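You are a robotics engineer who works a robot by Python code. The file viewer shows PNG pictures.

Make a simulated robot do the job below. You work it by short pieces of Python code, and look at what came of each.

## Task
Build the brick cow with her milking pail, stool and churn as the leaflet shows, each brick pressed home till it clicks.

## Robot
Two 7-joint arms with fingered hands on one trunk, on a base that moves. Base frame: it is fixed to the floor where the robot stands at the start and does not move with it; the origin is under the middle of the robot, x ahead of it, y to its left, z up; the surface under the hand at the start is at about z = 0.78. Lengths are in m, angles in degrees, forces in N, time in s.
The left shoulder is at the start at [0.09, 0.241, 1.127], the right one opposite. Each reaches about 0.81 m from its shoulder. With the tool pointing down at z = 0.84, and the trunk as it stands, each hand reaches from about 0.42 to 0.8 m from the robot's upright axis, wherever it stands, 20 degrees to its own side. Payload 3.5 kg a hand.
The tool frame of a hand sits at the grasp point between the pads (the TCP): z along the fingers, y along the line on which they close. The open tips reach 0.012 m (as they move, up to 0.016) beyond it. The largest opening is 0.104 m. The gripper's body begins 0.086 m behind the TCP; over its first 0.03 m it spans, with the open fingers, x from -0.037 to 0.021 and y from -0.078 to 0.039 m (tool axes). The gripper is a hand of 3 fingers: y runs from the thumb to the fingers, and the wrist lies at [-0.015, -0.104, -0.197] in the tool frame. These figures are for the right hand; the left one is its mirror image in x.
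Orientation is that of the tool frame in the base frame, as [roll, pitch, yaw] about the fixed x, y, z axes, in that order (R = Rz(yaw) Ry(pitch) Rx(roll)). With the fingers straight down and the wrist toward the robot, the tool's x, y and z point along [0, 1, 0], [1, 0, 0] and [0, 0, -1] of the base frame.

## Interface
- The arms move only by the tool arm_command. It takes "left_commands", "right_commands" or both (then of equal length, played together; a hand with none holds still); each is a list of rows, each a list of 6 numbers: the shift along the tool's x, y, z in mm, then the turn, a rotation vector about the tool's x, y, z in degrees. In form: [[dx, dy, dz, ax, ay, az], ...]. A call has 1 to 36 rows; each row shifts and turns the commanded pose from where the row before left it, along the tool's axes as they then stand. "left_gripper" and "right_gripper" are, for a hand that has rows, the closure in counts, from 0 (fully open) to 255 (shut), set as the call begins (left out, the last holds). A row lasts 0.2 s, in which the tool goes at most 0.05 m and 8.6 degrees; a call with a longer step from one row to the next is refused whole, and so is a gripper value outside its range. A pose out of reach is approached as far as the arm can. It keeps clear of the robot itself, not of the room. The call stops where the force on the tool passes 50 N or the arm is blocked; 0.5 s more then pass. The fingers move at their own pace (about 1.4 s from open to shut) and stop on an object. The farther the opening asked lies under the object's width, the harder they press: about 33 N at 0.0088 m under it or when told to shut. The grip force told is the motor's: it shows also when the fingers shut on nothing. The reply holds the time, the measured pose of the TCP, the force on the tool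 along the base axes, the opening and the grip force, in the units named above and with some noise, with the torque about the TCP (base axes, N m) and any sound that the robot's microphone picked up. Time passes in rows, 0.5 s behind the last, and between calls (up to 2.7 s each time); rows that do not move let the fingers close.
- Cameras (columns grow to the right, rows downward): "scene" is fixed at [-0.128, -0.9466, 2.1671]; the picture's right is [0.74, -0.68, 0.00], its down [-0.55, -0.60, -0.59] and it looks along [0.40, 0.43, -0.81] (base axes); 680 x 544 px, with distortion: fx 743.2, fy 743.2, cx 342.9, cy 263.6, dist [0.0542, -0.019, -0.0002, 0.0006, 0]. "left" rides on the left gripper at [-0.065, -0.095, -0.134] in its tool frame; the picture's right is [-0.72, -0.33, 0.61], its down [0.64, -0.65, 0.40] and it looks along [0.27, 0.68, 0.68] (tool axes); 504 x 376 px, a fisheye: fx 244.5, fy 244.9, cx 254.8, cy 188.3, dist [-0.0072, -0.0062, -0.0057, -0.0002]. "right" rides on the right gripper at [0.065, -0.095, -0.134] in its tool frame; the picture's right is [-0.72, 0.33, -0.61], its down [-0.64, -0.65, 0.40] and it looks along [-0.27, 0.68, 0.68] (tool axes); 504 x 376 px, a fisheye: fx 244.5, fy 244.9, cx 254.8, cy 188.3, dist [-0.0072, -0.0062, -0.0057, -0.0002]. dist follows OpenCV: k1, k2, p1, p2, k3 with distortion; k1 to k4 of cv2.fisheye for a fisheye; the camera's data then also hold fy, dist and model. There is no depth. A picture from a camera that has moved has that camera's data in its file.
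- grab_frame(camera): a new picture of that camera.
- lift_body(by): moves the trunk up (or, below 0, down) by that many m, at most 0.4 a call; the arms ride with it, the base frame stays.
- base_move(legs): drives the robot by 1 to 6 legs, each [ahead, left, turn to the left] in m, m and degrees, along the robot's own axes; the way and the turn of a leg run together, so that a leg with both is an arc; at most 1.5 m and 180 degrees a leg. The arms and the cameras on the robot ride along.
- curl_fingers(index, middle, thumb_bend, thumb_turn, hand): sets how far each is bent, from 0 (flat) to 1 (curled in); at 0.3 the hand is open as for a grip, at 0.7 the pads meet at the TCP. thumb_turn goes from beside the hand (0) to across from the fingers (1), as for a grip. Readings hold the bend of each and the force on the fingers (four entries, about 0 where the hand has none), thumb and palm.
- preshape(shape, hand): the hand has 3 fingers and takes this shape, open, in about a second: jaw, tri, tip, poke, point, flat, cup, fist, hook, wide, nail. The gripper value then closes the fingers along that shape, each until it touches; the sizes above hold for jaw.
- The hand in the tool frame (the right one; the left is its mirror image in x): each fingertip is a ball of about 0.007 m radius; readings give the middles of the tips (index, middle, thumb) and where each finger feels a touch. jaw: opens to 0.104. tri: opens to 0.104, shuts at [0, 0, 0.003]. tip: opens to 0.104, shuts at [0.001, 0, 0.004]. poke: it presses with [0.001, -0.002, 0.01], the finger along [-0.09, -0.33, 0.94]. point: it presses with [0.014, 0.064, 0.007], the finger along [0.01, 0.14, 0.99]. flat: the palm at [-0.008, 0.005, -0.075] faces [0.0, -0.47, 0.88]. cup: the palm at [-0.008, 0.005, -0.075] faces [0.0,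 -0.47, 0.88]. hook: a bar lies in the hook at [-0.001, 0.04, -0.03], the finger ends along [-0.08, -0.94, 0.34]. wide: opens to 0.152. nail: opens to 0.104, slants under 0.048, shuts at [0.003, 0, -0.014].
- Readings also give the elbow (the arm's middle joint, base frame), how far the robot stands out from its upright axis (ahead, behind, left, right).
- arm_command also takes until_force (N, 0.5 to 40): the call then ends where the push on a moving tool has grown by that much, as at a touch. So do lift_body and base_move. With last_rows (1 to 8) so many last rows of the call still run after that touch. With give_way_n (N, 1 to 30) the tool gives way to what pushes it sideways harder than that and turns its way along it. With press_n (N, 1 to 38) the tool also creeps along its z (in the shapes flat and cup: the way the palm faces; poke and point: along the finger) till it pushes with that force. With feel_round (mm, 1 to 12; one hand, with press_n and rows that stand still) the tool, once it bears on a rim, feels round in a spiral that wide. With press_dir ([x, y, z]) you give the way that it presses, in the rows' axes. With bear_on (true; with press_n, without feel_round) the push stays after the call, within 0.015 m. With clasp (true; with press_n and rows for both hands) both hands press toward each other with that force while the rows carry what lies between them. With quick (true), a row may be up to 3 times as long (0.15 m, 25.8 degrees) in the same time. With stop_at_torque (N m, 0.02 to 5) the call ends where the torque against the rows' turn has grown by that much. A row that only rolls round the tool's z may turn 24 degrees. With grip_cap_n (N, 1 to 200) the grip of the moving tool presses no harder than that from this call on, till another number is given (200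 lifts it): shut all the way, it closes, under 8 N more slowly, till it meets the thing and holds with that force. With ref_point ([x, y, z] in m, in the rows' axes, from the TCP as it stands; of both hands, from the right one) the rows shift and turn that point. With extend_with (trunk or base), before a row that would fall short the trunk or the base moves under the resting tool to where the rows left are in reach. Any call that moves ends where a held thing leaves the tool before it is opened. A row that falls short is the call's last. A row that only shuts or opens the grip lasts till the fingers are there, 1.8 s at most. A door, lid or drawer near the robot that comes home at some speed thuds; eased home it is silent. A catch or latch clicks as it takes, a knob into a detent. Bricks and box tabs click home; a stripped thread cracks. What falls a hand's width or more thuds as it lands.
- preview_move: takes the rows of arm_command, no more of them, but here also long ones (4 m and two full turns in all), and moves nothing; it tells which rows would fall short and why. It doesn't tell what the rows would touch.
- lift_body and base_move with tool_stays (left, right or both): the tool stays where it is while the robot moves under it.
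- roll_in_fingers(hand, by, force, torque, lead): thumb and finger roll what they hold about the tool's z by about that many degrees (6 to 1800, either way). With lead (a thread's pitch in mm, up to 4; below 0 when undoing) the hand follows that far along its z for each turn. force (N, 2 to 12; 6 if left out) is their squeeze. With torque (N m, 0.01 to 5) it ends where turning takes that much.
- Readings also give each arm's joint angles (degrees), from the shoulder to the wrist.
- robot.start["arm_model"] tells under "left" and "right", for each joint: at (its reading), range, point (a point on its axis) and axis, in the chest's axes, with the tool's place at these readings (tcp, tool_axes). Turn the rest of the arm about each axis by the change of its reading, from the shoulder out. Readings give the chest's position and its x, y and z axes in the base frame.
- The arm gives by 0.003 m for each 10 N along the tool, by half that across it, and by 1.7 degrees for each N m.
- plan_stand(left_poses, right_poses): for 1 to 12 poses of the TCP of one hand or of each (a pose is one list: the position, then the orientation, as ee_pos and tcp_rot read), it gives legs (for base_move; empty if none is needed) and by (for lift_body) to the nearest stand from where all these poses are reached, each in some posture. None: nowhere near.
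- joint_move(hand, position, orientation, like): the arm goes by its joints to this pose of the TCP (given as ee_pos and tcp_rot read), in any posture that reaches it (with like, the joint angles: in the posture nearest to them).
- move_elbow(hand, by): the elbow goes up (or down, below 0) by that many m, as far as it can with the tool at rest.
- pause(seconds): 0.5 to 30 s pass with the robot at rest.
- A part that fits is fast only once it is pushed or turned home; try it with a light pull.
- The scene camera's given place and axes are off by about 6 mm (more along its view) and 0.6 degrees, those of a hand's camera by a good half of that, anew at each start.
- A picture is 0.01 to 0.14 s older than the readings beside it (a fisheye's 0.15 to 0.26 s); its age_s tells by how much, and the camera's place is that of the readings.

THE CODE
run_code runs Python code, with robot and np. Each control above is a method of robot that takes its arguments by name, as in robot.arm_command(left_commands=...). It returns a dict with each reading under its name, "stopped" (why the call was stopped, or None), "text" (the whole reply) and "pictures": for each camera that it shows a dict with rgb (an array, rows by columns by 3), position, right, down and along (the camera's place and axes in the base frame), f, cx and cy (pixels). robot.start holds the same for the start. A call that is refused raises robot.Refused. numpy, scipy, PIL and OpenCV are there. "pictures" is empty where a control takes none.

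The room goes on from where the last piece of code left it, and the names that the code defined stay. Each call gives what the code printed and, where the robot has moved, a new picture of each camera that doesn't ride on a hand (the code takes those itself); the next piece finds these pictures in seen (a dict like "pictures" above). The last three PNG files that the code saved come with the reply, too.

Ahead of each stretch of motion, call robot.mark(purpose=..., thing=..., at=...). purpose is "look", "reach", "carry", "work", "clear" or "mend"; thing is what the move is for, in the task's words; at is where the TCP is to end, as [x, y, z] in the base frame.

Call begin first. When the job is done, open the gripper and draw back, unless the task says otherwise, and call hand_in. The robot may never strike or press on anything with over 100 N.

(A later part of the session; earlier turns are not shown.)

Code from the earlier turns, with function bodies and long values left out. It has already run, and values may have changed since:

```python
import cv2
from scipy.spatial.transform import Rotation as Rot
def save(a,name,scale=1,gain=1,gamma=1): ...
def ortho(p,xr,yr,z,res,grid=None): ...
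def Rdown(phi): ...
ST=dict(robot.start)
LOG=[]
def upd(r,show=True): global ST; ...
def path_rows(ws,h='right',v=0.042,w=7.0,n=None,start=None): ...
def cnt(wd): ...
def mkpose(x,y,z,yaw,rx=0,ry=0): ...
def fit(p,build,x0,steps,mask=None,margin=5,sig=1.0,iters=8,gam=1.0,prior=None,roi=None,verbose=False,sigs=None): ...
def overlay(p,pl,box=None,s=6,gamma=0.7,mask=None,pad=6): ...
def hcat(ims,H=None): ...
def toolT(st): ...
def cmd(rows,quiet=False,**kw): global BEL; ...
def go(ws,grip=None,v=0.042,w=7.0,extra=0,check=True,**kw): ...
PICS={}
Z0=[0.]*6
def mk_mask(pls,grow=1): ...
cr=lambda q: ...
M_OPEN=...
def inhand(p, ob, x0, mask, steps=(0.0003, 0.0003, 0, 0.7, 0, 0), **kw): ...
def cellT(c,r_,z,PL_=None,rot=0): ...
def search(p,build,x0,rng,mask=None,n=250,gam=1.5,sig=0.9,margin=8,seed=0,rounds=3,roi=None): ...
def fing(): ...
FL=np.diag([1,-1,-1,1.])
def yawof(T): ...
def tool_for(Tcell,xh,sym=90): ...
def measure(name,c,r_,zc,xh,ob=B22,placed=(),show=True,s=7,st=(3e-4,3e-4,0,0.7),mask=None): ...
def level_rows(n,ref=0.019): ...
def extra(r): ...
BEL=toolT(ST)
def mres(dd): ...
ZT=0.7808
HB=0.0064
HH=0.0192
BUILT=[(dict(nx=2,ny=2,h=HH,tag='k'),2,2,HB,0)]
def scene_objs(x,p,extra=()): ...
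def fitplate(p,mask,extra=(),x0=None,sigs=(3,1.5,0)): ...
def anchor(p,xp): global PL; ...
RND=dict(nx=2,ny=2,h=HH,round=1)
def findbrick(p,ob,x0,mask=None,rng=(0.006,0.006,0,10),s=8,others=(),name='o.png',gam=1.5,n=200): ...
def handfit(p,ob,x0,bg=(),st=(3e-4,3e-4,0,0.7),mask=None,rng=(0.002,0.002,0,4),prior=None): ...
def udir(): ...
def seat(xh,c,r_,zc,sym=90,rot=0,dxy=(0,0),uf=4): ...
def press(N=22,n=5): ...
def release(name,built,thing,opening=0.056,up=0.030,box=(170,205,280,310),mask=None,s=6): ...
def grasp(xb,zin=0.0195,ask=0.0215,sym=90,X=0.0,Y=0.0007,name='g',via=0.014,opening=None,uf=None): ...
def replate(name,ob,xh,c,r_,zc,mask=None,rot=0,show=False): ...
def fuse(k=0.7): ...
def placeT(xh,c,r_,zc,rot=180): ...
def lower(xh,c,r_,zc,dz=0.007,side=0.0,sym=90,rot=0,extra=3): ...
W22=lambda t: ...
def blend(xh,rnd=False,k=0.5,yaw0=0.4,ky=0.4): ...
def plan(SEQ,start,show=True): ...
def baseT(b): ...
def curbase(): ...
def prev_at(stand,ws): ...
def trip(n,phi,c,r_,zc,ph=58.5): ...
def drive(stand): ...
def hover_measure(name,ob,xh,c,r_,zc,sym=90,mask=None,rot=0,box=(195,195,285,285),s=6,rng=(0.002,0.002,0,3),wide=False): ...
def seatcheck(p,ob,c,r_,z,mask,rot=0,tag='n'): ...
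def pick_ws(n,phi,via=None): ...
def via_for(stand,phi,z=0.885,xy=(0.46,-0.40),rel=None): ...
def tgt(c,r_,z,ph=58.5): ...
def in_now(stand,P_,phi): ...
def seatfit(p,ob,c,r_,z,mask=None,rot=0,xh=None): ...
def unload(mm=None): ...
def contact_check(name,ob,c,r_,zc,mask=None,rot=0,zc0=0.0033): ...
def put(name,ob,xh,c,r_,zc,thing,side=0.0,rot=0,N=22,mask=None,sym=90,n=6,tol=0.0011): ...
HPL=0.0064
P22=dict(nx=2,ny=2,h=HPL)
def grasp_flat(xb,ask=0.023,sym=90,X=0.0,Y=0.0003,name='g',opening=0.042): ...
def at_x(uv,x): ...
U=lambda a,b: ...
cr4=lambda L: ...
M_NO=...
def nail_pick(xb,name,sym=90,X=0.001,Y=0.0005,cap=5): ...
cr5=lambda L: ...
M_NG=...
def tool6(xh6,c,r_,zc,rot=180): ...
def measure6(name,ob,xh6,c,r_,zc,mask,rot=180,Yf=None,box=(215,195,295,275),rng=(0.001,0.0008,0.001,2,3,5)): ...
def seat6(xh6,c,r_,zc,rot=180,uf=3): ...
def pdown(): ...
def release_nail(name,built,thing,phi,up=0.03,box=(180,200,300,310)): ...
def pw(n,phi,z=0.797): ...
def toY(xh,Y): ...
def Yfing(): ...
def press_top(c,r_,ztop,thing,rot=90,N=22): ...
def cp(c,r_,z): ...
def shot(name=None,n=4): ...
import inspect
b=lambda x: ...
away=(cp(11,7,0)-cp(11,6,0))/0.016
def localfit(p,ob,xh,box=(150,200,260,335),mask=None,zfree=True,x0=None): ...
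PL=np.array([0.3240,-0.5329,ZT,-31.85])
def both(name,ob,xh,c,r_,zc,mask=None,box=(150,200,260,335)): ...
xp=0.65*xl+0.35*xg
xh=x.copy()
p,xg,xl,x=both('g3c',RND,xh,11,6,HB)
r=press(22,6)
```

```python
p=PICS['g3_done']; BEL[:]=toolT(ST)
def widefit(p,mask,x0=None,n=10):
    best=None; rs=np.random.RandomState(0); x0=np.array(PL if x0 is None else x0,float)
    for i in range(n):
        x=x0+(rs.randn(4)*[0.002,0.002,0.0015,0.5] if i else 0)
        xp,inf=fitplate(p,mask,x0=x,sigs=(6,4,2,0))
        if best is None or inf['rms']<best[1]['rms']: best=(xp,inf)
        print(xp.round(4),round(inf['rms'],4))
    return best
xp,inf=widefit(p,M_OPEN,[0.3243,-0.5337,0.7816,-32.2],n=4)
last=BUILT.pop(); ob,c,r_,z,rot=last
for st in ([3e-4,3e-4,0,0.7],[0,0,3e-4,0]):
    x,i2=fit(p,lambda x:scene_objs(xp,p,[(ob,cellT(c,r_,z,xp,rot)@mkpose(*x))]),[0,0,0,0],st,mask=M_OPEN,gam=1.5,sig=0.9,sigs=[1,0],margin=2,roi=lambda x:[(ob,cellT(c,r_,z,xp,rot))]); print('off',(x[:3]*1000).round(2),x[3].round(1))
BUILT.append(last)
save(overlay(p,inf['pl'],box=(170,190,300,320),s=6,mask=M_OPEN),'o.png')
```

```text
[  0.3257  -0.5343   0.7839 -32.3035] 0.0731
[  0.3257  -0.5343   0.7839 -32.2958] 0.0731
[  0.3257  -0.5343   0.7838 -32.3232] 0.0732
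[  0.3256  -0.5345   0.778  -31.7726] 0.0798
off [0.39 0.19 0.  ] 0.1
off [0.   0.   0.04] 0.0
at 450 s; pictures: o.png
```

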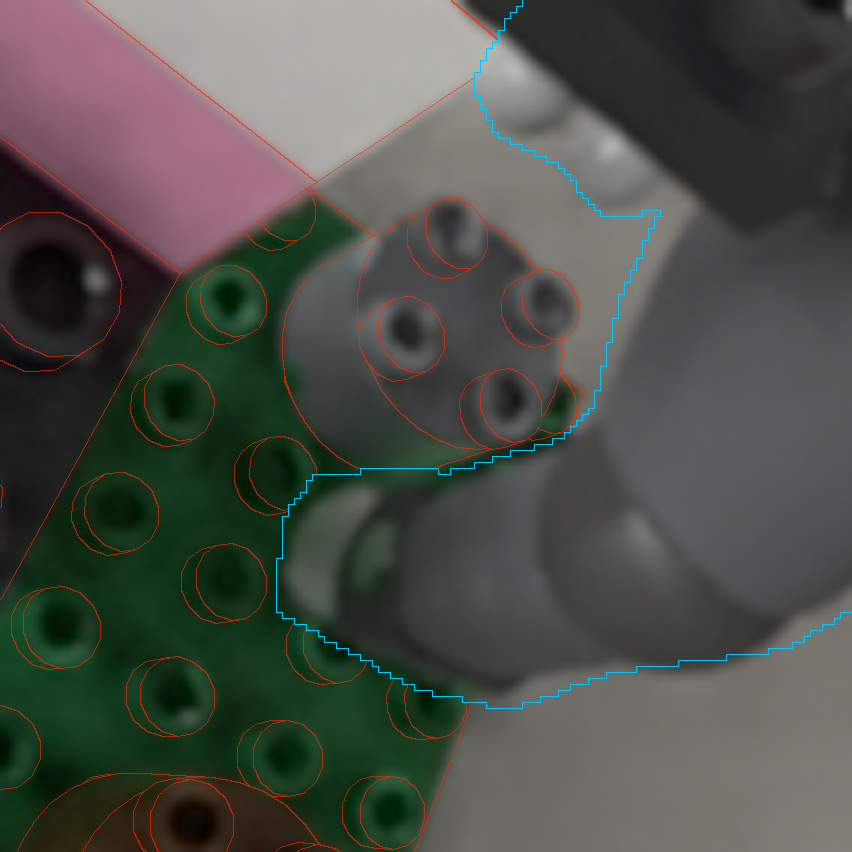

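```python
anchor(p,xp); BEL[2,3]=0.5*(BEL[2,3]+toolT(ST)[2,3])
print(list(PICS.keys()))
ks=[k for k in PICS if k.startswith('bp') or k.startswith('wp')]
for k in ks: print(k,PICS[k]['T'][:3,3].round(4),(PICS[k]['tips']*1000).round(1).tolist())
```

```text
['A_open', 'A_grip', 'A_hov', 'A_set', 'A_free', 'A_open2', 'A_grip2', 'A_hov2', 'A_touch', 'A_pressed', 'A_pressed2', 'A_rel', 'A_pressed3', 'A_home', 'A_done', 'g1_hov', 'g1_grip', 'g1_over', 'g1_low', 'g1_done', 'B_hov', 'B_open', 'B_grip', 'B_lift', 'B_over', 'B_low', 'B_low2', 'B_done', 'wa_hov', 'wa_grip', 'wa_over', 'wa_low', 'wa_done', 'wb_hov', 'wb_grip', 'wb_over', 'wb_low', 'wb_done', 'pk_hov', 'pk_grip', 'pk_over', 'pk_low', 'pk_done', 'w6_hov', 'w6_grip', 'w6_over', 'w6_low', 'w6_pressed', 'w6_done', 'wd_hov', 'wd_grip', 'wd_over', 'wd_low', 'wd_done', 'b3_hov', 'b3_grip', 'b3_over', 'b3_low', 'b3_done', 'wc_hov', 'wc_grip', 'wc_over', 'wc_low', 'wc_done', 'b4_hov', 'b4_grip', 'b4_over', 'b4_low', 'b4_p1', 'b4_p2', 'b4_up', 'b4_low2', 'b4_seat2', 'b4_p3', 'b4_done', 'p3_hov', 'p3_grip', 'p3_over', 'p3_low', 'p3_lowc', 'p3_done', 'wp_hov', 'wp_gripo', 'wp_grip', 'wp_l1', 'wp_l2', 'wp_nail', 'wp_nail2', 'wp_pincho', 'wp_pinch', 'wp_l3', 'wp_over', 'wp_over2', 'wp_low', 'wp_seat', 'wp_p1', 'wp_p2', 'wp_done', 'we_hov', 'we_grip', 'we_over', 'we_low', 'we_lowc', 'we_done', 'bp_hov', 'bp_pincho', 'bp_pinch', 'bp_l', 'bp_over', 'bp_low', 'bp_seat', 'bp_p1', 'bp_p2', 'bp_free', 'bp_done', 'br_hov', 'br_grip', 'br_over', 'br_over2', 'br_low', 'br_lowc', 'br_done', 'g3h', 'g3l', 'g3g', 'g3o', 'g3l2', 'g3l3', 'g3c', 'g3_done']
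wp_hov [0.5304 0.4664 0.8266] [[6.8, 34.8, 4.1], [-10.3, 34.7, 4.3], [0.3, -36.5, 3.2]]
wp_gripo [0.5351 0.464  0.7919] [[5.7, 28.0, 3.6], [-10.7, 27.9, 3.6], [0.1, -28.9, 2.9]]
wp_grip [0.5351 0.464  0.7919] [[5.8, 18.8, 4.1], [-11.7, 20.2, 2.9], [0.1, -20.8, 2.7]]
wp_l1 [0.5351 0.464  0.7979] [[5.7, 13.1, 2.8], [-10.4, 17.2, 3.6], [0.2, -15.1, 0.6]]
wp_l2 [0.5345 0.4635 0.7976] [[6.5, 17.8, 3.8], [-10.7, 17.5, 4.3], [-0.1, -19.6, 3.5]]
wp_nail [0.5348 0.4635 0.8217] [[0.4, 28.1, -14.6], [-8.9, -4.2, -47.6], [0.9, -29.2, -15.7]]
wp_nail2 [0.5331 0.4634 0.8007] [[0.4, 28.1, -14.6], [-8.9, -4.2, -47.6], [0.9, -29.2, -15.7]]
wp_pincho [0.535  0.4611 0.7729] [[0.4, 28.1, -14.6], [-8.9, -4.2, -47.6], [0.9, -29.2, -15.7]]
wp_pinch [0.5345 0.4616 0.7727] [[2.4, 20.0, -13.4], [-8.8, -4.0, -54.1], [1.6, -22.2, -15.2]]
wp_l3 [0.5345 0.4607 0.797 ] [[2.4, 19.9, -13.7], [-9.3, -3.6, -57.4], [2.4, -22.4, -14.5]]
wp_over [ 0.3039 -0.479   0.877 ] [[2.7, 19.3, -12.8], [-9.3, -3.6, -57.4], [2.4, -22.4, -14.5]]
wp_over2 [ 0.3039 -0.479   0.877 ] [[2.7, 19.3, -12.8], [-9.3, -3.6, -57.4], [2.4, -22.4, -14.5]]
wp_low [ 0.302  -0.4775  0.869 ] [[2.7, 19.3, -12.8], [-9.3, -3.6, -57.4], [2.6, -22.6, -15.5]]
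wp_seat [ 0.301  -0.477   0.8653] [[2.7, 19.3, -12.8], [-9.3, -3.6, -57.4], [2.6, -22.6, -15.5]]
wp_p1 [ 0.302  -0.4765  0.8612] [[2.7, 20.6, -12.7], [-9.3, -3.6, -57.4], [2.6, -22.6, -15.5]]
wp_p2 [ 0.3038 -0.4765  0.8564] [[1.7, 20.5, -14.7], [-9.2, -2.7, -58.7], [2.7, -22.6, -14.7]]
wp_done [ 0.3015 -0.4752  0.9032] [[1.2, 28.7, -14.5], [-9.4, -4.0, -47.3], [1.3, -29.8, -14.8]]
bp_hov [0.4237 0.2586 0.806 ] [[0.8, 28.1, -13.7], [-9.1, -4.6, -46.4], [1.3, -28.7, -15.0]]
bp_pincho [0.4294 0.2513 0.7796] [[0.8, 28.1, -13.7], [-9.1, -4.6, -46.4], [1.3, -28.7, -15.0]]
bp_pinch [0.429  0.2514 0.7792] [[2.1, 20.1, -14.0], [-8.6, -3.7, -50.5], [1.8, -22.1, -14.5]]
bp_l [0.4285 0.2508 0.8027] [[3.2, 20.9, -14.3], [-8.8, -2.9, -57.2], [1.8, -22.1, -14.5]]
bp_over [ 0.3845 -0.531   0.9179] [[3.2, 20.9, -14.3], [-8.8, -2.9, -57.2], [1.8, -22.1, -14.5]]
bp_low [ 0.3844 -0.5296  0.9029] [[3.2, 20.9, -14.3], [-8.8, -2.9, -57.2], [1.8, -22.1, -14.5]]
bp_seat [ 0.3828 -0.5306  0.898 ] [[3.2, 20.9, -14.3], [-8.8, -2.9, -57.2], [1.8, -22.1, -14.5]]
bp_p1 [ 0.3841 -0.5317  0.8945] [[3.2, 20.9, -14.3], [-8.8, -2.9, -57.2], [1.8, -22.1, -14.5]]
bp_p2 [ 0.3825 -0.5288  0.8922] [[1.6, 19.6, -14.0], [-8.8, -3.1, -57.4], [2.0, -19.7, -17.9]]
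bp_free [ 0.3832 -0.5298  0.9328] [[4.0, 53.9, 4.9], [-11.2, 55.5, 3.3], [0.9, -58.3, 1.8]]
bp_done [ 0.3858 -0.5309  0.9437] [[6.0, 34.8, 4.0], [-11.1, 34.7, 4.2], [-0.3, -36.2, 2.6]]
at 450 s; pictures: none, as the robot has not moved
```

```python
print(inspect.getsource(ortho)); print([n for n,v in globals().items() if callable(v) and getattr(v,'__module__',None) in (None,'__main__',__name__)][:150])
from PIL import Image
ims=[]
for k in ['wp_pincho','bp_pincho']:
    im=np.clip(PICS[k]['rgb'][120:340,170:400],0,255).astype(np.uint8); ims.append(cv2.resize(im,None,fx=3.3,fy=3.3,interpolation=cv2.INTER_CUBIC))
save(hcat(ims),'a.png')
```

```text
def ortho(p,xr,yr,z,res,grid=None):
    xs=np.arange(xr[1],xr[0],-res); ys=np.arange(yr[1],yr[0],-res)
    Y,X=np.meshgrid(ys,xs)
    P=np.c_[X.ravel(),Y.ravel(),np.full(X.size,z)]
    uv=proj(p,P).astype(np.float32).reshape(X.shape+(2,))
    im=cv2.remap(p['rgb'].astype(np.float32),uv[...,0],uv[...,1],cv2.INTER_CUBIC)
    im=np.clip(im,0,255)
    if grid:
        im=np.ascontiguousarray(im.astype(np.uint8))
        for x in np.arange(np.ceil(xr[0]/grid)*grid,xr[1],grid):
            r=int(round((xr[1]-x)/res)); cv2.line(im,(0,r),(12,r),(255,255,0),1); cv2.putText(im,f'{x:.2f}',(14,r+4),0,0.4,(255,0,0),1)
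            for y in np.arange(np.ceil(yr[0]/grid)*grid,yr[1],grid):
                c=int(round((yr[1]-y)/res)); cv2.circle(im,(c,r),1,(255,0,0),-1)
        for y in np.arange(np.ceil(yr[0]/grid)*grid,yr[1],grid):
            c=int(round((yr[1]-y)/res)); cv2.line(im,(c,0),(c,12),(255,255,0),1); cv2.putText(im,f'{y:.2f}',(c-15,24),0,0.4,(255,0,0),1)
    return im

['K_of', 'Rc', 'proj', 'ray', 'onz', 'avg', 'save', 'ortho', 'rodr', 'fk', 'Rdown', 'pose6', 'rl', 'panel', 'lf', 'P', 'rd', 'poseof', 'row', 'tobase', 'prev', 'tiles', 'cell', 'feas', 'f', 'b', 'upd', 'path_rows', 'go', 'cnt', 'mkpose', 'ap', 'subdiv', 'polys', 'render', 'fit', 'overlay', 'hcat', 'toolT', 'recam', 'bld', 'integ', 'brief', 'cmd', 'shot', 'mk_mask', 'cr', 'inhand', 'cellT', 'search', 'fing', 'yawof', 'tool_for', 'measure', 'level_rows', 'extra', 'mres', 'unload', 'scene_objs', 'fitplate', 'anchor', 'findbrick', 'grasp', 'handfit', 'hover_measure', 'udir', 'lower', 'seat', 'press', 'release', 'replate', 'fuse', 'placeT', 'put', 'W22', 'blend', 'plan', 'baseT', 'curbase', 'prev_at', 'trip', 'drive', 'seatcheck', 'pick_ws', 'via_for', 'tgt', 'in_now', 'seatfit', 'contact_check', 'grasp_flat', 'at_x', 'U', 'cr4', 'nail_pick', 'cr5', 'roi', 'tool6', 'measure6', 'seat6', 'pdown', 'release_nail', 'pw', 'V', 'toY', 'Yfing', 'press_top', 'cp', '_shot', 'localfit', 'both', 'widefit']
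at 450 s; pictures: a.png
```

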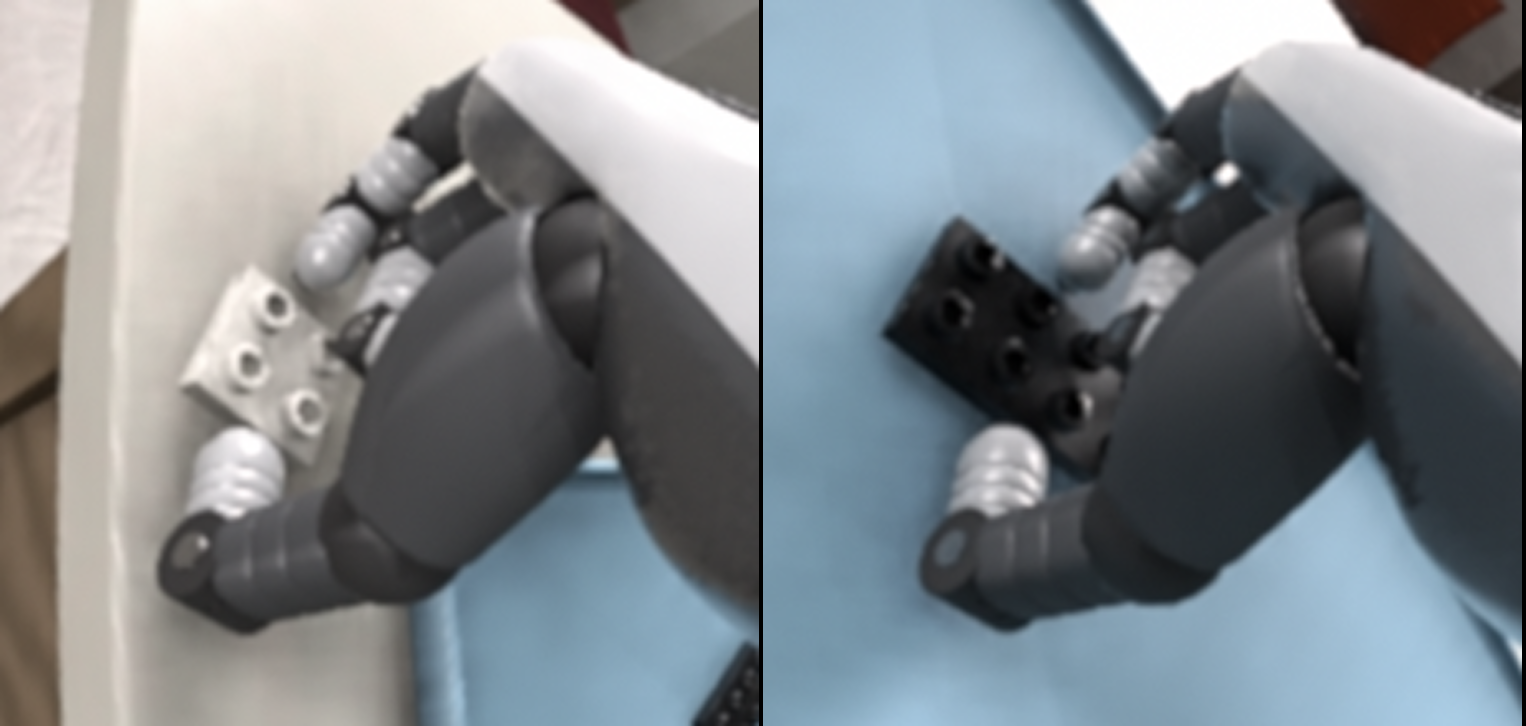

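```python
robot.mark(purpose='reach',thing='brown thin plate (stool seat)',at=[0.48,-0.116,0.775])
p0=BEL[:3,3].copy(); Rp=Rdown(-33)
ws=[(p0+0.007*away+[0,0,0.035],Rp),(cp(11,6.8,0.91),Rp),(cp(10.3,6.3,0.952),Rp),(cp(7.8,0.5,0.958),Rdown(-28)),([0.43,-0.33,0.925],Rdown(5)),([0.478,-0.118,0.855],Rdown(42))]
go(ws,extra=0)
r=upd(robot.preshape(shape='nail',hand='right'),show=False); BEL[:]=toolT(ST); fing()
go([([0.479,-0.117,0.808],Rdown(42))],grip=cnt(0.042),v=0.014,extra=4); fuse(); fing()
p=shot('brp_hov',6); save(p['rgb'],'a.png')
xb=findbrick(p,P22,[0.48,-0.116,ZT,42],mask=M_NO,rng=(0.010,0.010,0,12),n=400)
save(ortho(p,(0.36,0.58),(-0.2,0.0),ZT+0.008,0.0003,grid=0.02),'b.png')
```

```text
t 454.4 stop None p [0.4795, -0.1162, 0.8537] [179.9, 0.2, 131.6] p-bel [1.5, 1.8, -1.3] F [1.0, 0.1, -0.4] T [-0.02, 0.04, 0.03] w 0.055 0.1 {}
tips [[1.7, 56.8, 2.5], [-9.9, -2.4, -44.7], [0.3, -59.2, 1.4]] ff [0.0, 0.0, 0.1, 0.0, 0.0, 0.1] bend [0.31, 0.91, 0.34, 0.98]
t 457.6 stop None p [0.4787, -0.1178, 0.8107] [-180.0, -0.2, 132.1] p-bel [-0.3, -0.8, 2.7] F [0.2, 0.6, -0.1] T [0.01, 0.0, 0.02] w 0.0421 0.0 {'right_mean force': [-0.08, 0.31, -0.23]}
tips [[0.5, 27.6, -14.0], [-9.2, -3.4, -47.7], [1.3, -28.0, -15.6]] ff [0.0, 0.0, 0.0, 0.0, 0.0, 0.0] bend [0.63, 0.93, 0.41, 1.0]
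brick [ 0.4807 -0.1254  0.7808 40.2624] rms 0.0574 sd [1.000e-04 1.000e-04 0.000e+00 2.713e-01]
at 458 s; pictures: scene, a.png, o.png, b.png
```

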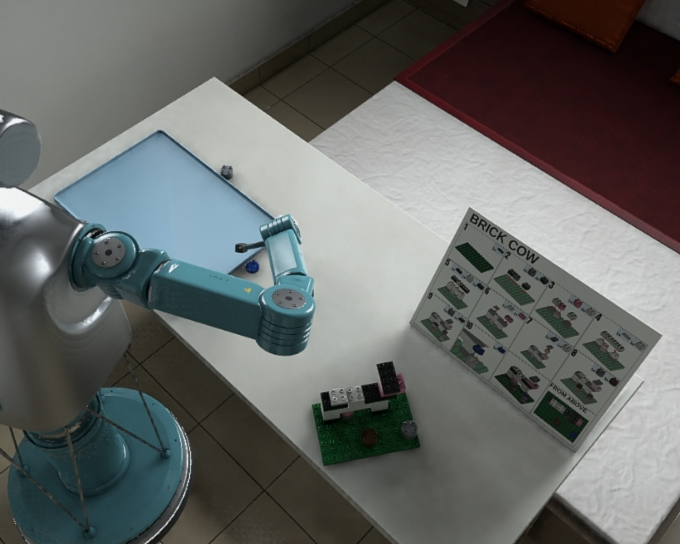

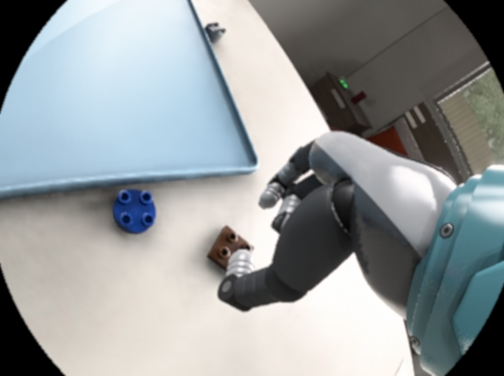

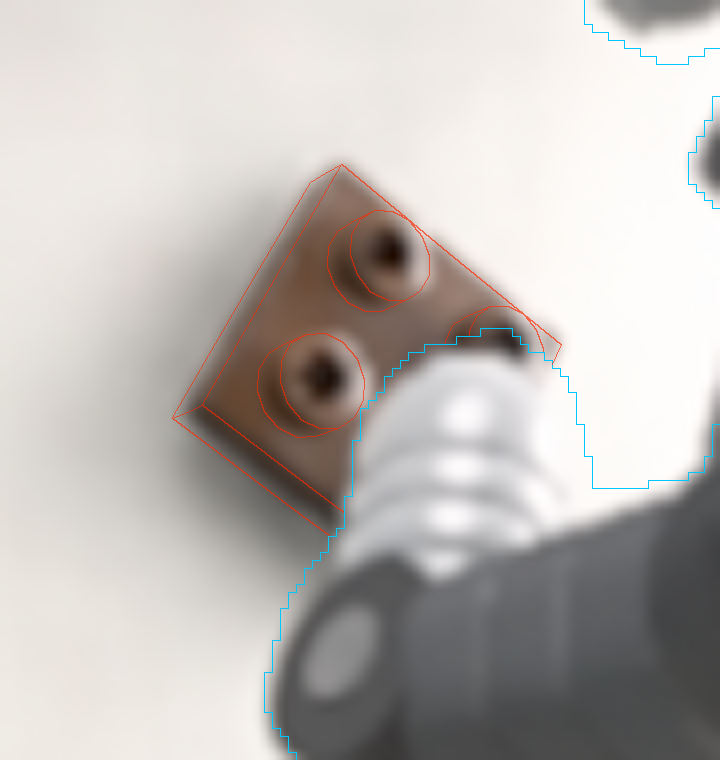

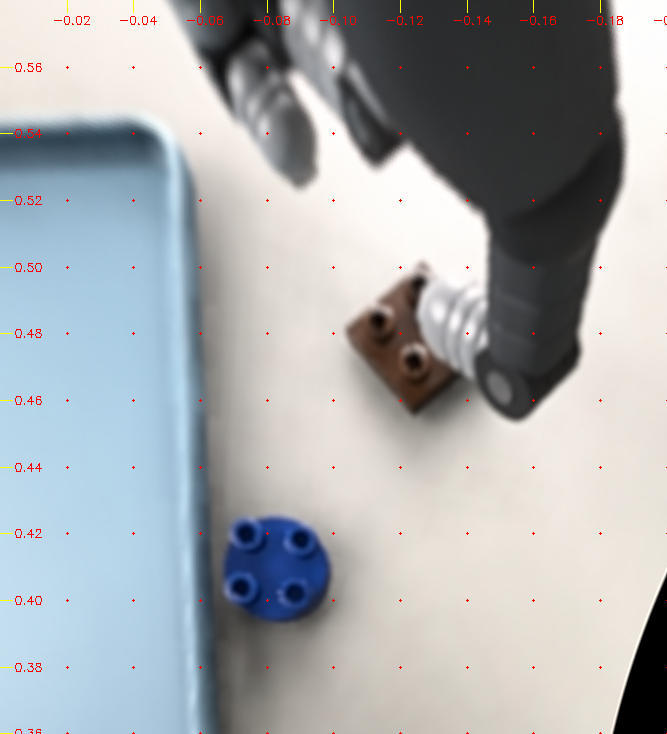

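```python
b=lambda x:[(P22,mkpose(*x))]
x,inf=fit(p,b,xb,[3e-4,3e-4,6e-4,0.8],mask=M_NO,gam=1.5,sig=0.9,sigs=[0],margin=3,roi=b); print(x.round(4),inf['rms'],inf['sd'])
BLUE=dict(nx=2,ny=2,h=HPL,round=1)
xblue=findbrick(p,BLUE,[0.4095,-0.083,ZT,-5],mask=M_NO,rng=(0.004,0.004,0,8),n=200,name='b.png')
p0_,p=nail_pick(xb,'brp_pinch',X=0.0015)
ims=[cv2.resize(np.clip(q['rgb'][170:310,190:320],0,255).astype(np.uint8),None,fx=5,fy=5,interpolation=cv2.INTER_CUBIC) for q in (p0_,p)]
save(hcat(ims),'a.png'); print(ST['right_touch'])
```

```text
[ 0.4827 -0.125   0.7781 40.6154] 0.054960214388563224 [2.97786307e-04 1.03609065e-04 3.98699534e-04 2.43911887e-01]
brick [ 0.4101 -0.082   0.7808 -5.6413] rms 0.0336 sd [0.     0.     0.     0.2268]
t 460.0 stop None p [0.4826, -0.1267, 0.7726] [-180.0, -0.4, 130.3] p-bel [0.6, -0.5, -4.2] F [0.3, 0.1, 3.3] T [0.07, -0.04, -0.01] w 0.0422 0.0 {'right_mean force': [0.43, -0.21, 1.14], 'right_touch': [[0.0054, 0.0244, -0.0069], None, [-0.0026, -0.0246, -0.0067]]}
tips [[0.5, 27.6, -14.0], [-9.2, -3.4, -47.7], [1.3, -28.0, -15.6]] ff [2.7, 0.0, 0.0, 0.1, 0.7, 0.1] bend [0.64, 0.93, 0.41, 1.0]
t 461.5 stop None p [0.4821, -0.1268, 0.7726] [-179.9, -0.4, 130.3] p-bel [-0.5, -0.1, 0.0] F [-0.4, -0.2, 3.1] T [-0.01, 0.0, -0.01] w 0.0271 4.7 {'right_mean force': [0.7, -0.08, 3.03], 'right_touch': [[0.0011, 0.0144, -0.0102], None, [-0.0002, -0.0166, -0.0112]]}
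tips [[2.1, 19.7, -14.9], [-8.5, -2.9, -51.1], [0.5, -23.1, -15.2]] ff [6.6, 0.0, 0.0, 0.1, 6.2, 0.0] bend [0.71, 0.96, 0.5, 1.0]
[[0.0011, 0.0144, -0.0102], None, [-0.0002, -0.0166, -0.0112]]
at 462 s; pictures: scene, b.png, a.png
```

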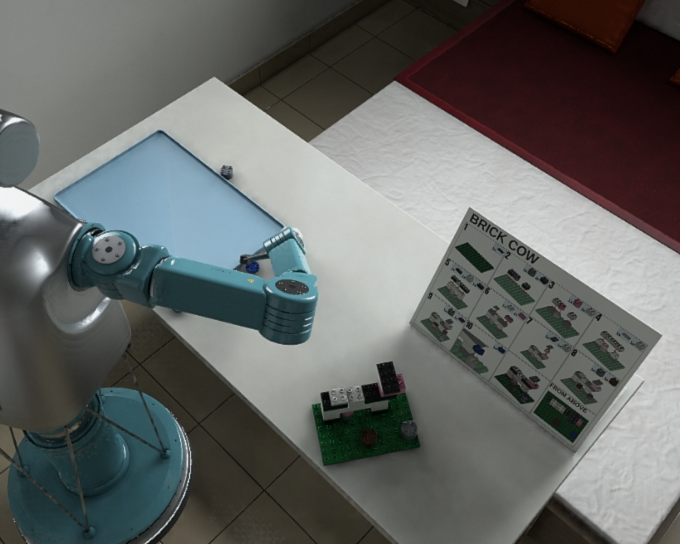

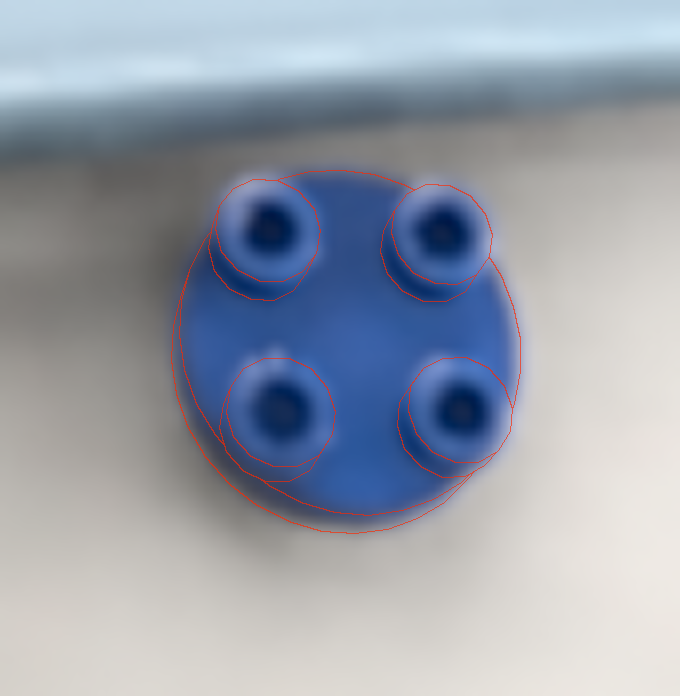

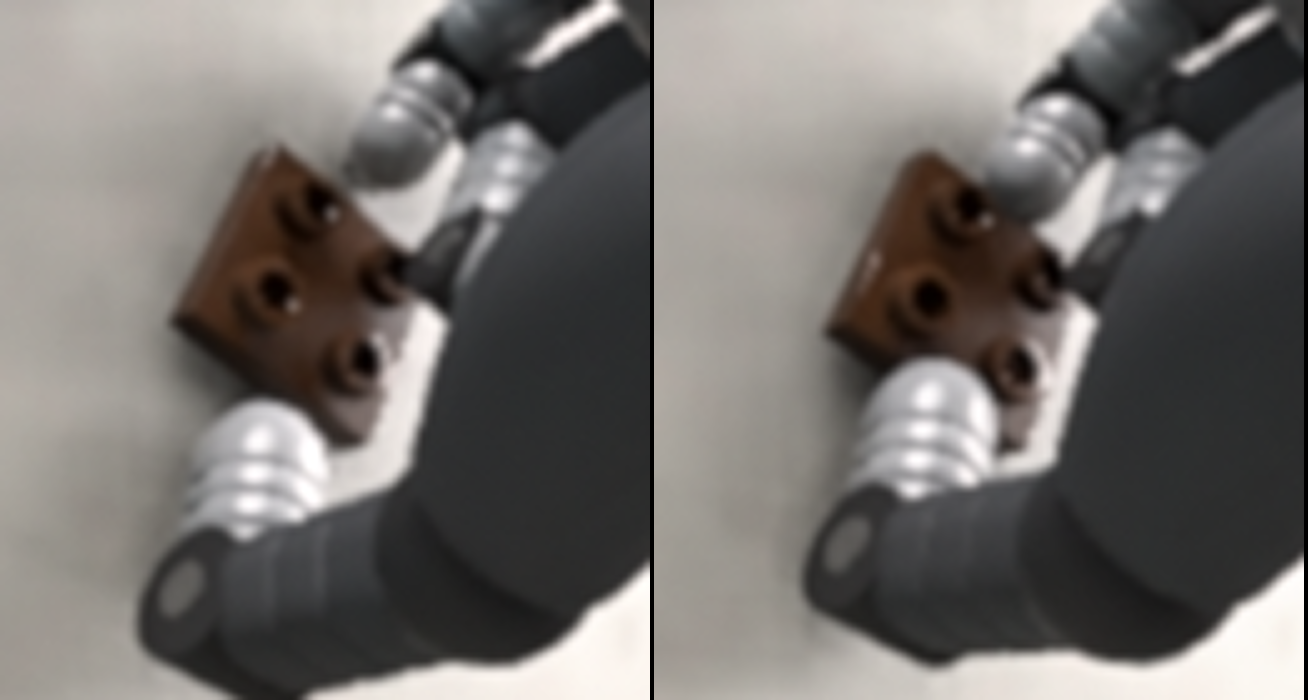

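```python
x,inf=handfit(p,P22,[0.0015,0.001,0.0075,0],mask=M_NG,rng=(0.002,0.002,0,4)); xt=x.copy()
Tt=tool6([*x,0,0],6,6,HB+HH,rot=90)
robot.mark(purpose='carry',thing='brown thin plate (stool seat)',at=[float(v) for v in Tt[:3,3]])
cmd([[0,0,-8,0,0,0]]*3+[Z0]); fuse(); fing(); print(ST['right_touch'],Yfing())
p=shot('brp_l',6); F=p['T']@FL
roi=lambda x:[(P22,F@mkpose(*x))]
x6=search(p,roi,[*xt,0,0],(0.001,0.0008,0.001,2,3,12),mask=M_NG,n=300,margin=1); x6[1]=xt[1]
x6,inf=fit(p,roi,x6,[3e-4,0,5e-4,0.7,1,1],mask=M_NG,gam=1.5,sig=0.9,sigs=[1,0],margin=2,roi=roi,prior=[1,1,1,10,2,20]); print((x6[:3]*1000).round(2),x6[3:].round(1),inf['rms'])
save(overlay(p,inf['pl'],box=(215,190,295,275),s=8,mask=M_NG),'o.png')
```

```text
hand [2.44 0.52 7.5 ] [1.34] rms 0.0744
t 462.5 stop None p [0.4799, -0.1262, 0.796] [-179.9, -0.3, 130.3] p-bel [-2.3, 0.7, -0.6] F [-0.1, 0.5, -1.8] T [-0.02, 0.01, 0.0] w 0.0261 4.7 {'right_touch': [[-0.0009, 0.0151, -0.0089], None, [-0.0024, -0.0171, -0.0071]]}
tips [[2.1, 19.7, -14.9], [-8.4, -2.7, -56.4], [1.4, -21.7, -14.5]] ff [4.2, 0.0, 0.0, 0.0, 4.3, 0.0] bend [0.71, 1.0, 0.5, 1.0]
[[-0.0009, 0.0151, -0.0089], None, [-0.0024, -0.0171, -0.0071]] 0.0010000000000000005
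[2.12 0.52 5.99] [ 0.8 -3.4  4.9] 0.04868478881151199
at 463 s; pictures: scene, o.png
```

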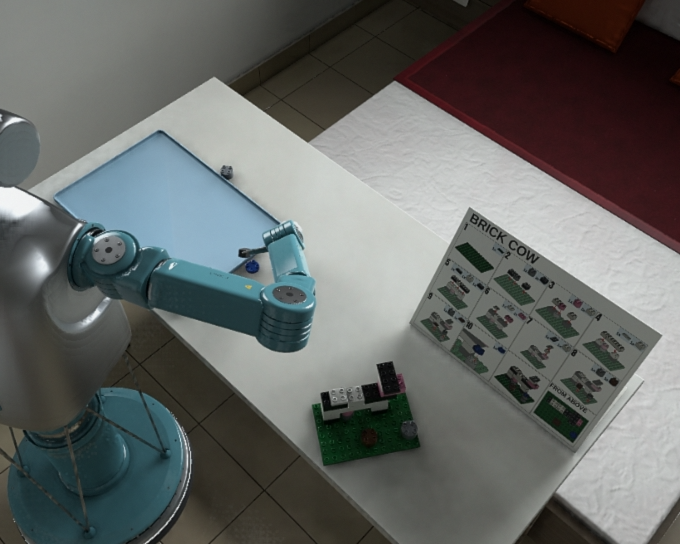

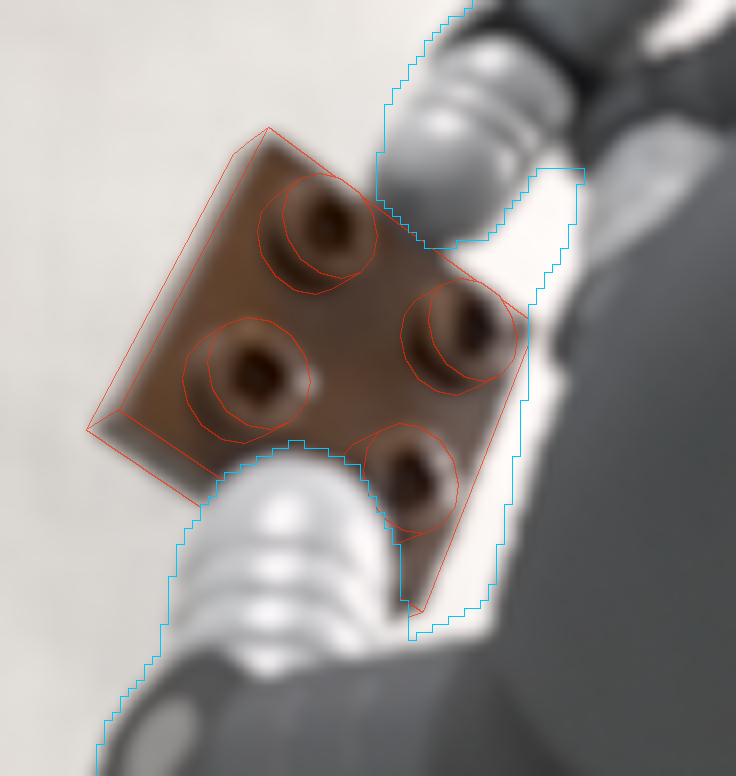

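```python
xh6=np.array([0.0021,0.0005,0.0062,0.9,-1.5,4.0])
Tt=tool6(xh6,6,6,HB+HH,rot=90); Pt,Rt=Tt[:3,3],Tt[:3,:3]; print(Pt,Rot.from_matrix(Rt).as_euler('xyz',degrees=True))
Rp=Rdown(-32)
ws=[([0.47,-0.16,0.86],Rdown(34)),(cp(5,-7,0.918),Rdown(-10)),(cp(4.3,1,0.924),Rp),(cp(4.9,5.6,0.914),Rp),(cp(5.9,6.3,0.86),Rt),(Pt+[0,0,0.018],Rt)]
go(ws,extra=3); fuse(); fing(); print(ST['right_touch'],Yfing())
x6,rel=measure6('brp_over',P22,xh6,6,6,HB+HH,M_NG,rot=90,Yf=0.0006,box=(195,180,305,290))
```

```text
[ 0.30792512 -0.56294124  0.80005803] [-178.43363787   -3.97451755   56.69744653]
PREVIEW right hand would fall short: row 12, 13 (row 12: joint 2 at its end (1 is at the shoulder); short by 0.035 m and 6.0 degrees; another posture of the arm reaches the last pose; with extend_with the robot looks for a place from which the rows are in reach)
right fingertips at the last pose, as now bent (base frame): [[0.327, -0.574, 0.833], [0.302, -0.573, 0.876], [0.292, -0.551, 0.834]]
Traceback (most recent call last):
  File "code145", line 5, in <module>
    go(ws,extra=3); fuse(); fing(); print(ST['right_touch'],Yfing())
    ~~^^^^^^^^^^^^
  File "code18", line 23, in go
    if not t.startswith('every'): print('PREVIEW',t); raise RuntimeError('short')
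                                                      ^^^^^^^^^^^^^^^^^^^^^^^^^^^
RuntimeError: short
at 463 s; pictures: scene
```

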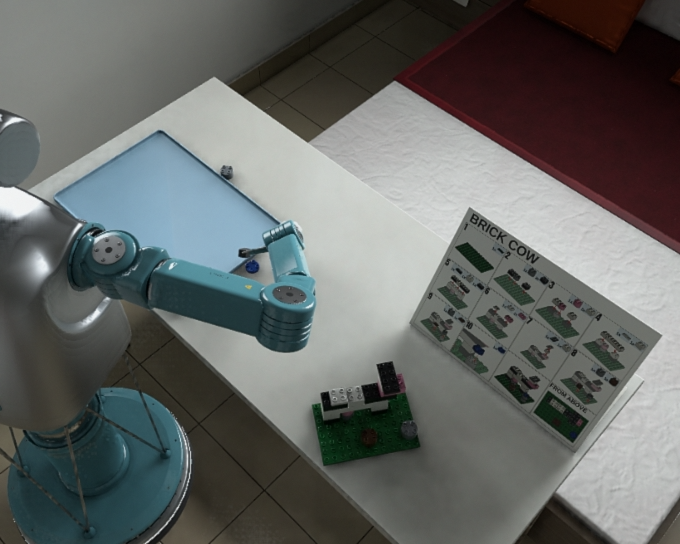

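```python
print(ST['right_joint angles'],ST['right_elbow'])
def pv(ws,**k):
    rows=path_rows(ws,start=(BEL[:3,3],BEL[:3,:3]),**k); return len(rows),robot.preview_move(right_commands=rows[:36])['text'].split('\n')[0][:200]
tail=[(cp(4.3,1,0.924),Rp),(cp(4.9,5.6,0.914),Rp),(cp(5.9,6.3,0.86),Rt),(Pt+[0,0,0.018],Rt)]
opts={'a':[([0.475,-0.15,0.86],Rdown(15)),([0.43,-0.27,0.90],Rdown(-14)),(cp(5,-7,0.918),Rdown(-26))],
'b':[([0.475,-0.15,0.86],Rdown(25)),(cp(5,-7,0.918),Rdown(-28))],
'c':[([0.48,-0.15,0.86],Rdown(30)),([0.46,-0.30,0.91],Rdown(0)),(cp(6,-6,0.925),Rdown(-24))],
'd':[([0.48,-0.135,0.85],Rdown(10)),([0.47,-0.17,0.89],Rdown(-14)),(cp(5,-7,0.92),Rdown(-24))]}
for k,o in opts.items(): print(k,pv(o+tail))
```

```text
[108.3, 95.4, -125.3, 120.3, 55.4, -32.2, 30.0] [0.2513, -0.4054, 1.1119]
a (20, 'right hand would fall short: row 14, 15, 16 (row 14: joint 2 at its end (1 is at the shoulder); short by 0.03 m and 1.0 degrees; another posture of the arm reaches the last pose; with extend_with the ')
b (20, 'right hand would fall short: row 14, 15, 16 (row 14: joint 2 at its end (1 is at the shoulder); short by 0.035 m and 1.0 degrees; another posture of the arm reaches the last pose; with extend_with the')
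c (19, 'right hand would fall short: row 13, 14, 15 (row 13: joint 2 at its end (1 is at the shoulder); short by 0.028 m and 2.0 degrees; another posture of the arm reaches the last pose; with extend_with the')
d (22, 'right hand would fall short: row 16, 17, 18 (row 16: joint 2 at its end (1 is at the shoulder); short by 0.025 m and 2.0 degrees; another posture of the arm reaches the last pose; with extend_with the')
at 463 s; pictures: scene
```

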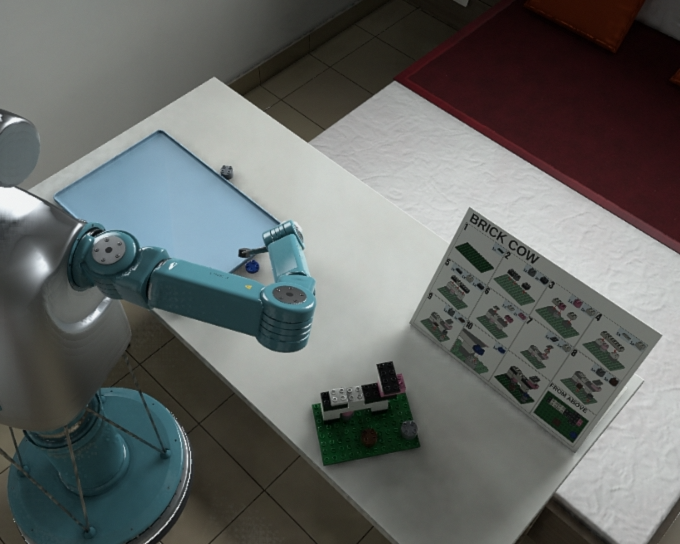

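```python
head=[([0.475,-0.15,0.86],Rdown(25))]
for nm,ws,k in [('slow',head+[(cp(5,-7,0.918),Rdown(-28))]+tail,dict(v=0.025,w=4.5)),
  ('low',head+[(cp(3,-7,0.895),Rdown(-28)),(cp(3,1,0.895),Rp),(cp(3.5,5.8,0.888),Rp),(cp(5.6,6.3,0.85),Rt),(Pt+[0,0,0.018],Rt)],{}),
  ('far',head+[(cp(7,-7,0.94),Rdown(-24)),(cp(7.5,0.5,0.945),Rp),(cp(7.5,6.3,0.935),Rp),(cp(6.3,6.4,0.86),Rt),(Pt+[0,0,0.018],Rt)],{}),
  ('phi',head+[(cp(5,-7,0.918),Rdown(-40)),(cp(4.3,1,0.924),Rdown(-50)),(cp(4.9,5.6,0.914),Rdown(-50)),(cp(5.9,6.3,0.86),Rt),(Pt+[0,0,0.018],Rt)],{}),
  ]:
    print(nm,pv(ws,**k))
for L in LOG[-60:]:
    if 'right_joint angles' in L: print(L['clock'],L['right_ee_pos'],L['right_tcp_rot'][2],L['right_joint angles'],L['right_elbow'])
```

```text
slow (30, 'right hand would fall short: row 20, 21, 22, 23, 24, 25 (row 20: joint 2 at its end (1 is at the shoulder); short by 0.012 m and 0.0 degrees; another posture of the arm reaches the last pose; with ext')
low (19, 'right hand would fall short: row 15, 16 (row 15: joint 2, 7 at its end (1 is at the shoulder); short by 0.02 m and 0.0 degrees; another posture of the arm reaches the last pose; with extend_with the r')
far (20, 'every row is in reach')
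phi (22, 'right hand would fall short: row 15, 16, 17 (row 15: joint 2 at its end (1 is at the shoulder); short by 0.008 m and 1.0 degrees; another posture of the arm reaches the last pose; with extend_with the')
341.4 [0.1932, 0.4348, 0.8624] 106.6 [99.6, 7.1, -100.0, 109.1, 61.3, -109.4, 138.5] [0.3428, 0.2602, 1.1064]
342.7 [0.1901, 0.4354, 0.8407] 107.2 [100.1, 5.5, -105.1, 108.2, 60.7, -105.3, 141.1] [0.3344, 0.2637, 1.1061]
344.1 [0.1954, 0.4327, 0.7969] 109.8 [95.8, 6.0, -109.6, 106.5, 54.6, -100.9, 139.6] [0.3362, 0.2605, 1.0828]
345.2 [0.1955, 0.4326, 0.797] 109.8 [95.8, 6.0, -109.5, 106.5, 54.6, -100.9, 139.6] [0.3362, 0.2605, 1.0828]
348.6 [0.5395, 0.0759, 0.9179] 166.1 [128.5, 116.8, -107.3, 111.7, 97.9, -67.5, -27.0] [0.3317, -0.2244, 1.0649]
350.6 [0.4792, -0.2484, 0.9173] 140.1 [128.4, 116.8, -107.5, 111.8, 97.7, -67.3, -26.8] [0.1649, -0.4296, 1.065]
353.0 [0.3849, -0.5268, 0.9181] 149.0 [123.7, 120.1, -89.2, 55.5, 106.8, -101.8, -89.3] [0.1431, -0.4349, 1.0779]
354.3 [0.3843, -0.5301, 0.9038] 148.5 [124.9, 120.0, -92.0, 53.8, 107.0, -100.7, -90.7] [0.1446, -0.4331, 1.0729]
356.1 [0.3834, -0.531, 0.9024] 148.5 [125.1, 120.2, -92.4, 53.6, 107.0, -100.6, -91.1] [0.1418, -0.4321, 1.0715]
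357.8 [0.3824, -0.5297, 0.8969] 148.6 [126.0, 120.2, -94.0, 53.1, 107.1, -99.7, -92.0] [0.1416, -0.4359, 1.0678]
358.6 [0.3828, -0.5304, 0.8975] 148.8 [125.7, 120.6, -93.3, 53.8, 107.1, -99.9, -91.7] [0.1401, -0.4347, 1.0708]
361.1 [0.3836, -0.5302, 0.9305] 148.8 [122.1, 119.4, -86.6, 54.1, 107.0, -103.3, -89.1] [0.1417, -0.4352, 1.0833]
362.1 [0.3834, -0.53, 0.9308] 148.8 [122.0, 119.4, -86.5, 54.2, 107.0, -103.3, -89.0] [0.1417, -0.4352, 1.0833]
367.0 [0.4236, 0.2588, 0.806] 112.0 [99.7, 16.6, -110.9, 97.4, 46.7, -72.8, 101.9] [0.3981, -0.0439, 1.1058]
368.2 [0.4288, 0.2514, 0.7809] 109.6 [96.4, 16.7, -111.9, 95.7, 43.2, -72.6, 104.8] [0.3981, -0.0487, 1.0896]
369.2 [0.4294, 0.2513, 0.7796] 109.6 [96.1, 16.7, -112.0, 95.5, 42.8, -72.4, 105.0] [0.398, -0.0491, 1.0883]
370.7 [0.429, 0.2514, 0.7792] 109.5 [96.1, 16.7, -112.0, 95.5, 42.9, -72.3, 104.8] [0.398, -0.0491, 1.0883]
371.9 [0.4285, 0.2508, 0.8027] 109.5 [98.2, 17.7, -110.2, 97.7, 45.1, -74.3, 103.5] [0.4009, -0.0527, 1.0987]
377.1 [0.3847, -0.5311, 0.9172] 57.4 [118.5, 142.6, -90.7, 106.2, 64.3, -69.6, 25.0] [0.027, -0.4199, 1.0585]
378.4 [0.3839, -0.5294, 0.9029] 58.8 [122.8, 146.4, -92.5, 103.8, 70.0, -64.1, 19.5] [0.0124, -0.4112, 1.0372]
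380.2 [0.3828, -0.5306, 0.898] 58.3 [118.8, 146.6, -94.4, 104.0, 70.9, -59.2, 21.6] [0.0044, -0.4091, 1.0547]
381.3 [0.3841, -0.5317, 0.8945] 58.3 [119.0, 146.7, -95.0, 103.9, 70.5, -58.6, 21.6] [0.0069, -0.41, 1.052]
382.0 [0.3842, -0.532, 0.8941] 58.1 [117.8, 146.5, -95.2, 103.8, 71.1, -57.7, 22.1] [0.005, -0.4123, 1.0566]
383.4 [0.3825, -0.5288, 0.8922] 58.3 [118.0, 146.7, -95.9, 103.8, 70.8, -56.9, 22.0] [0.0088, -0.414, 1.0544]
384.0 [0.3839, -0.531, 0.8931] 58.4 [116.5, 146.5, -96.0, 103.8, 71.4, -55.9, 22.5] [0.0018, -0.4126, 1.0629]
386.4 [0.3845, -0.5308, 0.8938] 58.3 [116.3, 146.3, -95.8, 103.7, 71.6, -56.2, 22.6] [0.0012, -0.4155, 1.0621]
387.8 [0.3832, -0.5298, 0.9328] 58.5 [108.6, 142.7, -88.6, 106.2, 70.8, -63.7, 26.4] [0.0195, -0.4234, 1.0973]
388.7 [0.383, -0.5299, 0.9325] 58.5 [108.6, 142.7, -88.7, 106.2, 70.8, -63.6, 26.3] [0.0144, -0.4215, 1.0984]
392.4 [0.3849, -0.5297, 0.9361] 58.5 [108.2, 142.4, -88.3, 106.6, 70.1, -63.8, 27.1] [0.0176, -0.4222, 1.1012]
394.6 [0.3862, -0.5301, 0.926] 58.5 [108.7, 142.3, -90.3, 106.3, 69.1, -62.3, 27.4] [0.019, -0.4261, 1.0974]
396.3 [0.3853, -0.5293, 0.9216] 58.6 [109.0, 142.6, -91.5, 106.4, 68.3, -60.9, 27.6] [0.015, -0.4239, 1.0968]
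397.2 [0.3861, -0.5305, 0.9222] 58.5 [108.5, 142.7, -90.9, 106.4, 69.2, -61.3, 27.3] [0.0182, -0.4263, 1.0972]
399.5 [0.3858, -0.5309, 0.9437] 58.5 [106.6, 142.2, -86.8, 106.4, 71.6, -63.7, 26.9] [0.0182, -0.4245, 1.1055]
404.9 [0.3787, 0.3469, 0.8477] 109.6 [94.2, 0.3, -97.3, 82.1, 46.5, -84.7, 96.4] [0.3579, 0.0316, 1.0836]
406.4 [0.3798, 0.3437, 0.804] 106.7 [89.5, -1.1, -99.1, 78.0, 43.2, -83.2, 99.2] [0.3499, 0.0327, 1.0604]
407.7 [0.3799, 0.3437, 0.804] 106.7 [89.5, -1.1, -99.1, 78.0, 43.2, -83.1, 99.2] [0.3499, 0.0327, 1.0604]
415.0 [0.3108, -0.5589, 0.8261] 57.4 [-30.9, 21.6, 89.7, 102.8, 49.8, -77.8, -3.3] [0.0168, -0.3442, 0.9268]
416.3 [0.3068, -0.5578, 0.8138] 55.6 [-30.0, 19.7, 88.6, 103.2, 47.9, -76.4, -2.4] [0.0131, -0.3365, 0.9218]
418.3 [0.3059, -0.5566, 0.808] 55.3 [-29.7, 19.2, 88.2, 103.1, 47.4, -75.8, -2.3] [0.0126, -0.3336, 0.9156]
419.7 [0.3068, -0.5575, 0.8023] 55.0 [-29.1, 18.7, 87.4, 102.6, 46.7, -74.2, -2.8] [0.0157, -0.3333, 0.915]
420.6 [0.3057, -0.5578, 0.8041] 55.2 [-29.3, 18.8, 87.6, 102.9, 46.8, -74.6, -2.5] [0.0126, -0.335, 0.9139]
424.1 [0.3072, -0.5587, 0.8322] 55.2 [-31.2, 20.5, 90.2, 105.2, 48.6, -78.3, -0.5] [0.0119, -0.3426, 0.9276]
430.4 [0.264, 0.1604, 0.8496] 71.9 [102.8, 4.3, -107.4, 123.0, 73.0, -110.7, 166.4] [0.3728, 0.0128, 1.1227]
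431.6 [0.264, 0.1574, 0.8133] 73.0 [101.9, 2.5, -114.7, 121.3, 68.9, -104.8, 167.5] [0.3668, 0.0217, 1.117]
432.4 [0.2667, 0.1587, 0.8063] 73.0 [101.2, 2.7, -115.4, 120.3, 68.2, -104.1, 166.6] [0.3691, 0.0201, 1.1141]
433.9 [0.2669, 0.1585, 0.8059] 73.0 [101.2, 2.6, -115.5, 120.2, 68.1, -104.1, 166.6] [0.3674, 0.0204, 1.1162]
440.1 [0.3802, -0.6017, 0.827] 60.8 [136.3, 142.0, -100.1, 83.4, 61.3, -61.9, -0.4] [0.0566, -0.4033, 0.9959]
441.4 [0.3744, -0.6011, 0.8164] 59.8 [136.9, 143.7, -101.1, 83.6, 60.8, -60.5, 0.0] [0.0475, -0.401, 0.9915]
442.7 [0.3761, -0.5991, 0.8135] 55.9 [137.5, 143.9, -102.2, 85.2, 56.7, -60.7, 6.3] [0.0476, -0.3979, 0.9876]
444.6 [0.376, -0.6015, 0.8099] 55.9 [137.6, 143.8, -102.6, 84.5, 56.9, -60.1, 5.9] [0.0476, -0.3979, 0.9876]
446.1 [0.3761, -0.6007, 0.8033] 55.7 [138.2, 144.2, -103.7, 84.1, 56.1, -58.3, 6.0] [0.051, -0.3993, 0.9847]
446.9 [0.377, -0.6013, 0.8059] 55.8 [137.7, 144.0, -103.4, 84.3, 56.5, -58.8, 6.2] [0.0485, -0.3976, 0.9881]
450.3 [0.3763, -0.6019, 0.8171] 55.8 [136.2, 143.6, -101.8, 85.3, 57.5, -60.5, 6.7] [0.0477, -0.399, 0.9949]
454.4 [0.4795, -0.1162, 0.8537] 131.6 [121.5, 100.0, -123.6, 126.2, 65.8, -45.7, 21.6] [0.2352, -0.4097, 1.1004]
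455.3 [0.4792, -0.1164, 0.8538] 131.6 [121.5, 100.1, -123.6, 126.3, 65.9, -45.8, 21.4] [0.2352, -0.4097, 1.1004]
457.6 [0.4787, -0.1178, 0.8107] 132.1 [113.1, 96.4, -126.1, 122.5, 59.1, -35.4, 26.1] [0.2496, -0.4053, 1.1093]
459.0 [0.4808, -0.1275, 0.7753] 130.4 [107.6, 92.9, -129.1, 117.9, 50.4, -28.2, 34.9] [0.2631, -0.3961, 1.1118]
460.0 [0.4826, -0.1267, 0.7726] 130.3 [107.3, 92.5, -129.4, 117.6, 49.3, -27.6, 36.1] [0.2625, -0.3976, 1.111]
461.5 [0.4821, -0.1268, 0.7726] 130.3 [107.3, 92.5, -129.3, 117.7, 49.5, -27.6, 35.9] [0.2625, -0.3976, 1.111]
462.5 [0.4799, -0.1262, 0.796] 130.3 [108.3, 95.4, -125.3, 120.3, 55.4, -32.2, 30.0] [0.2513, -0.4054, 1.1119]
at 463 s; pictures: scene
```

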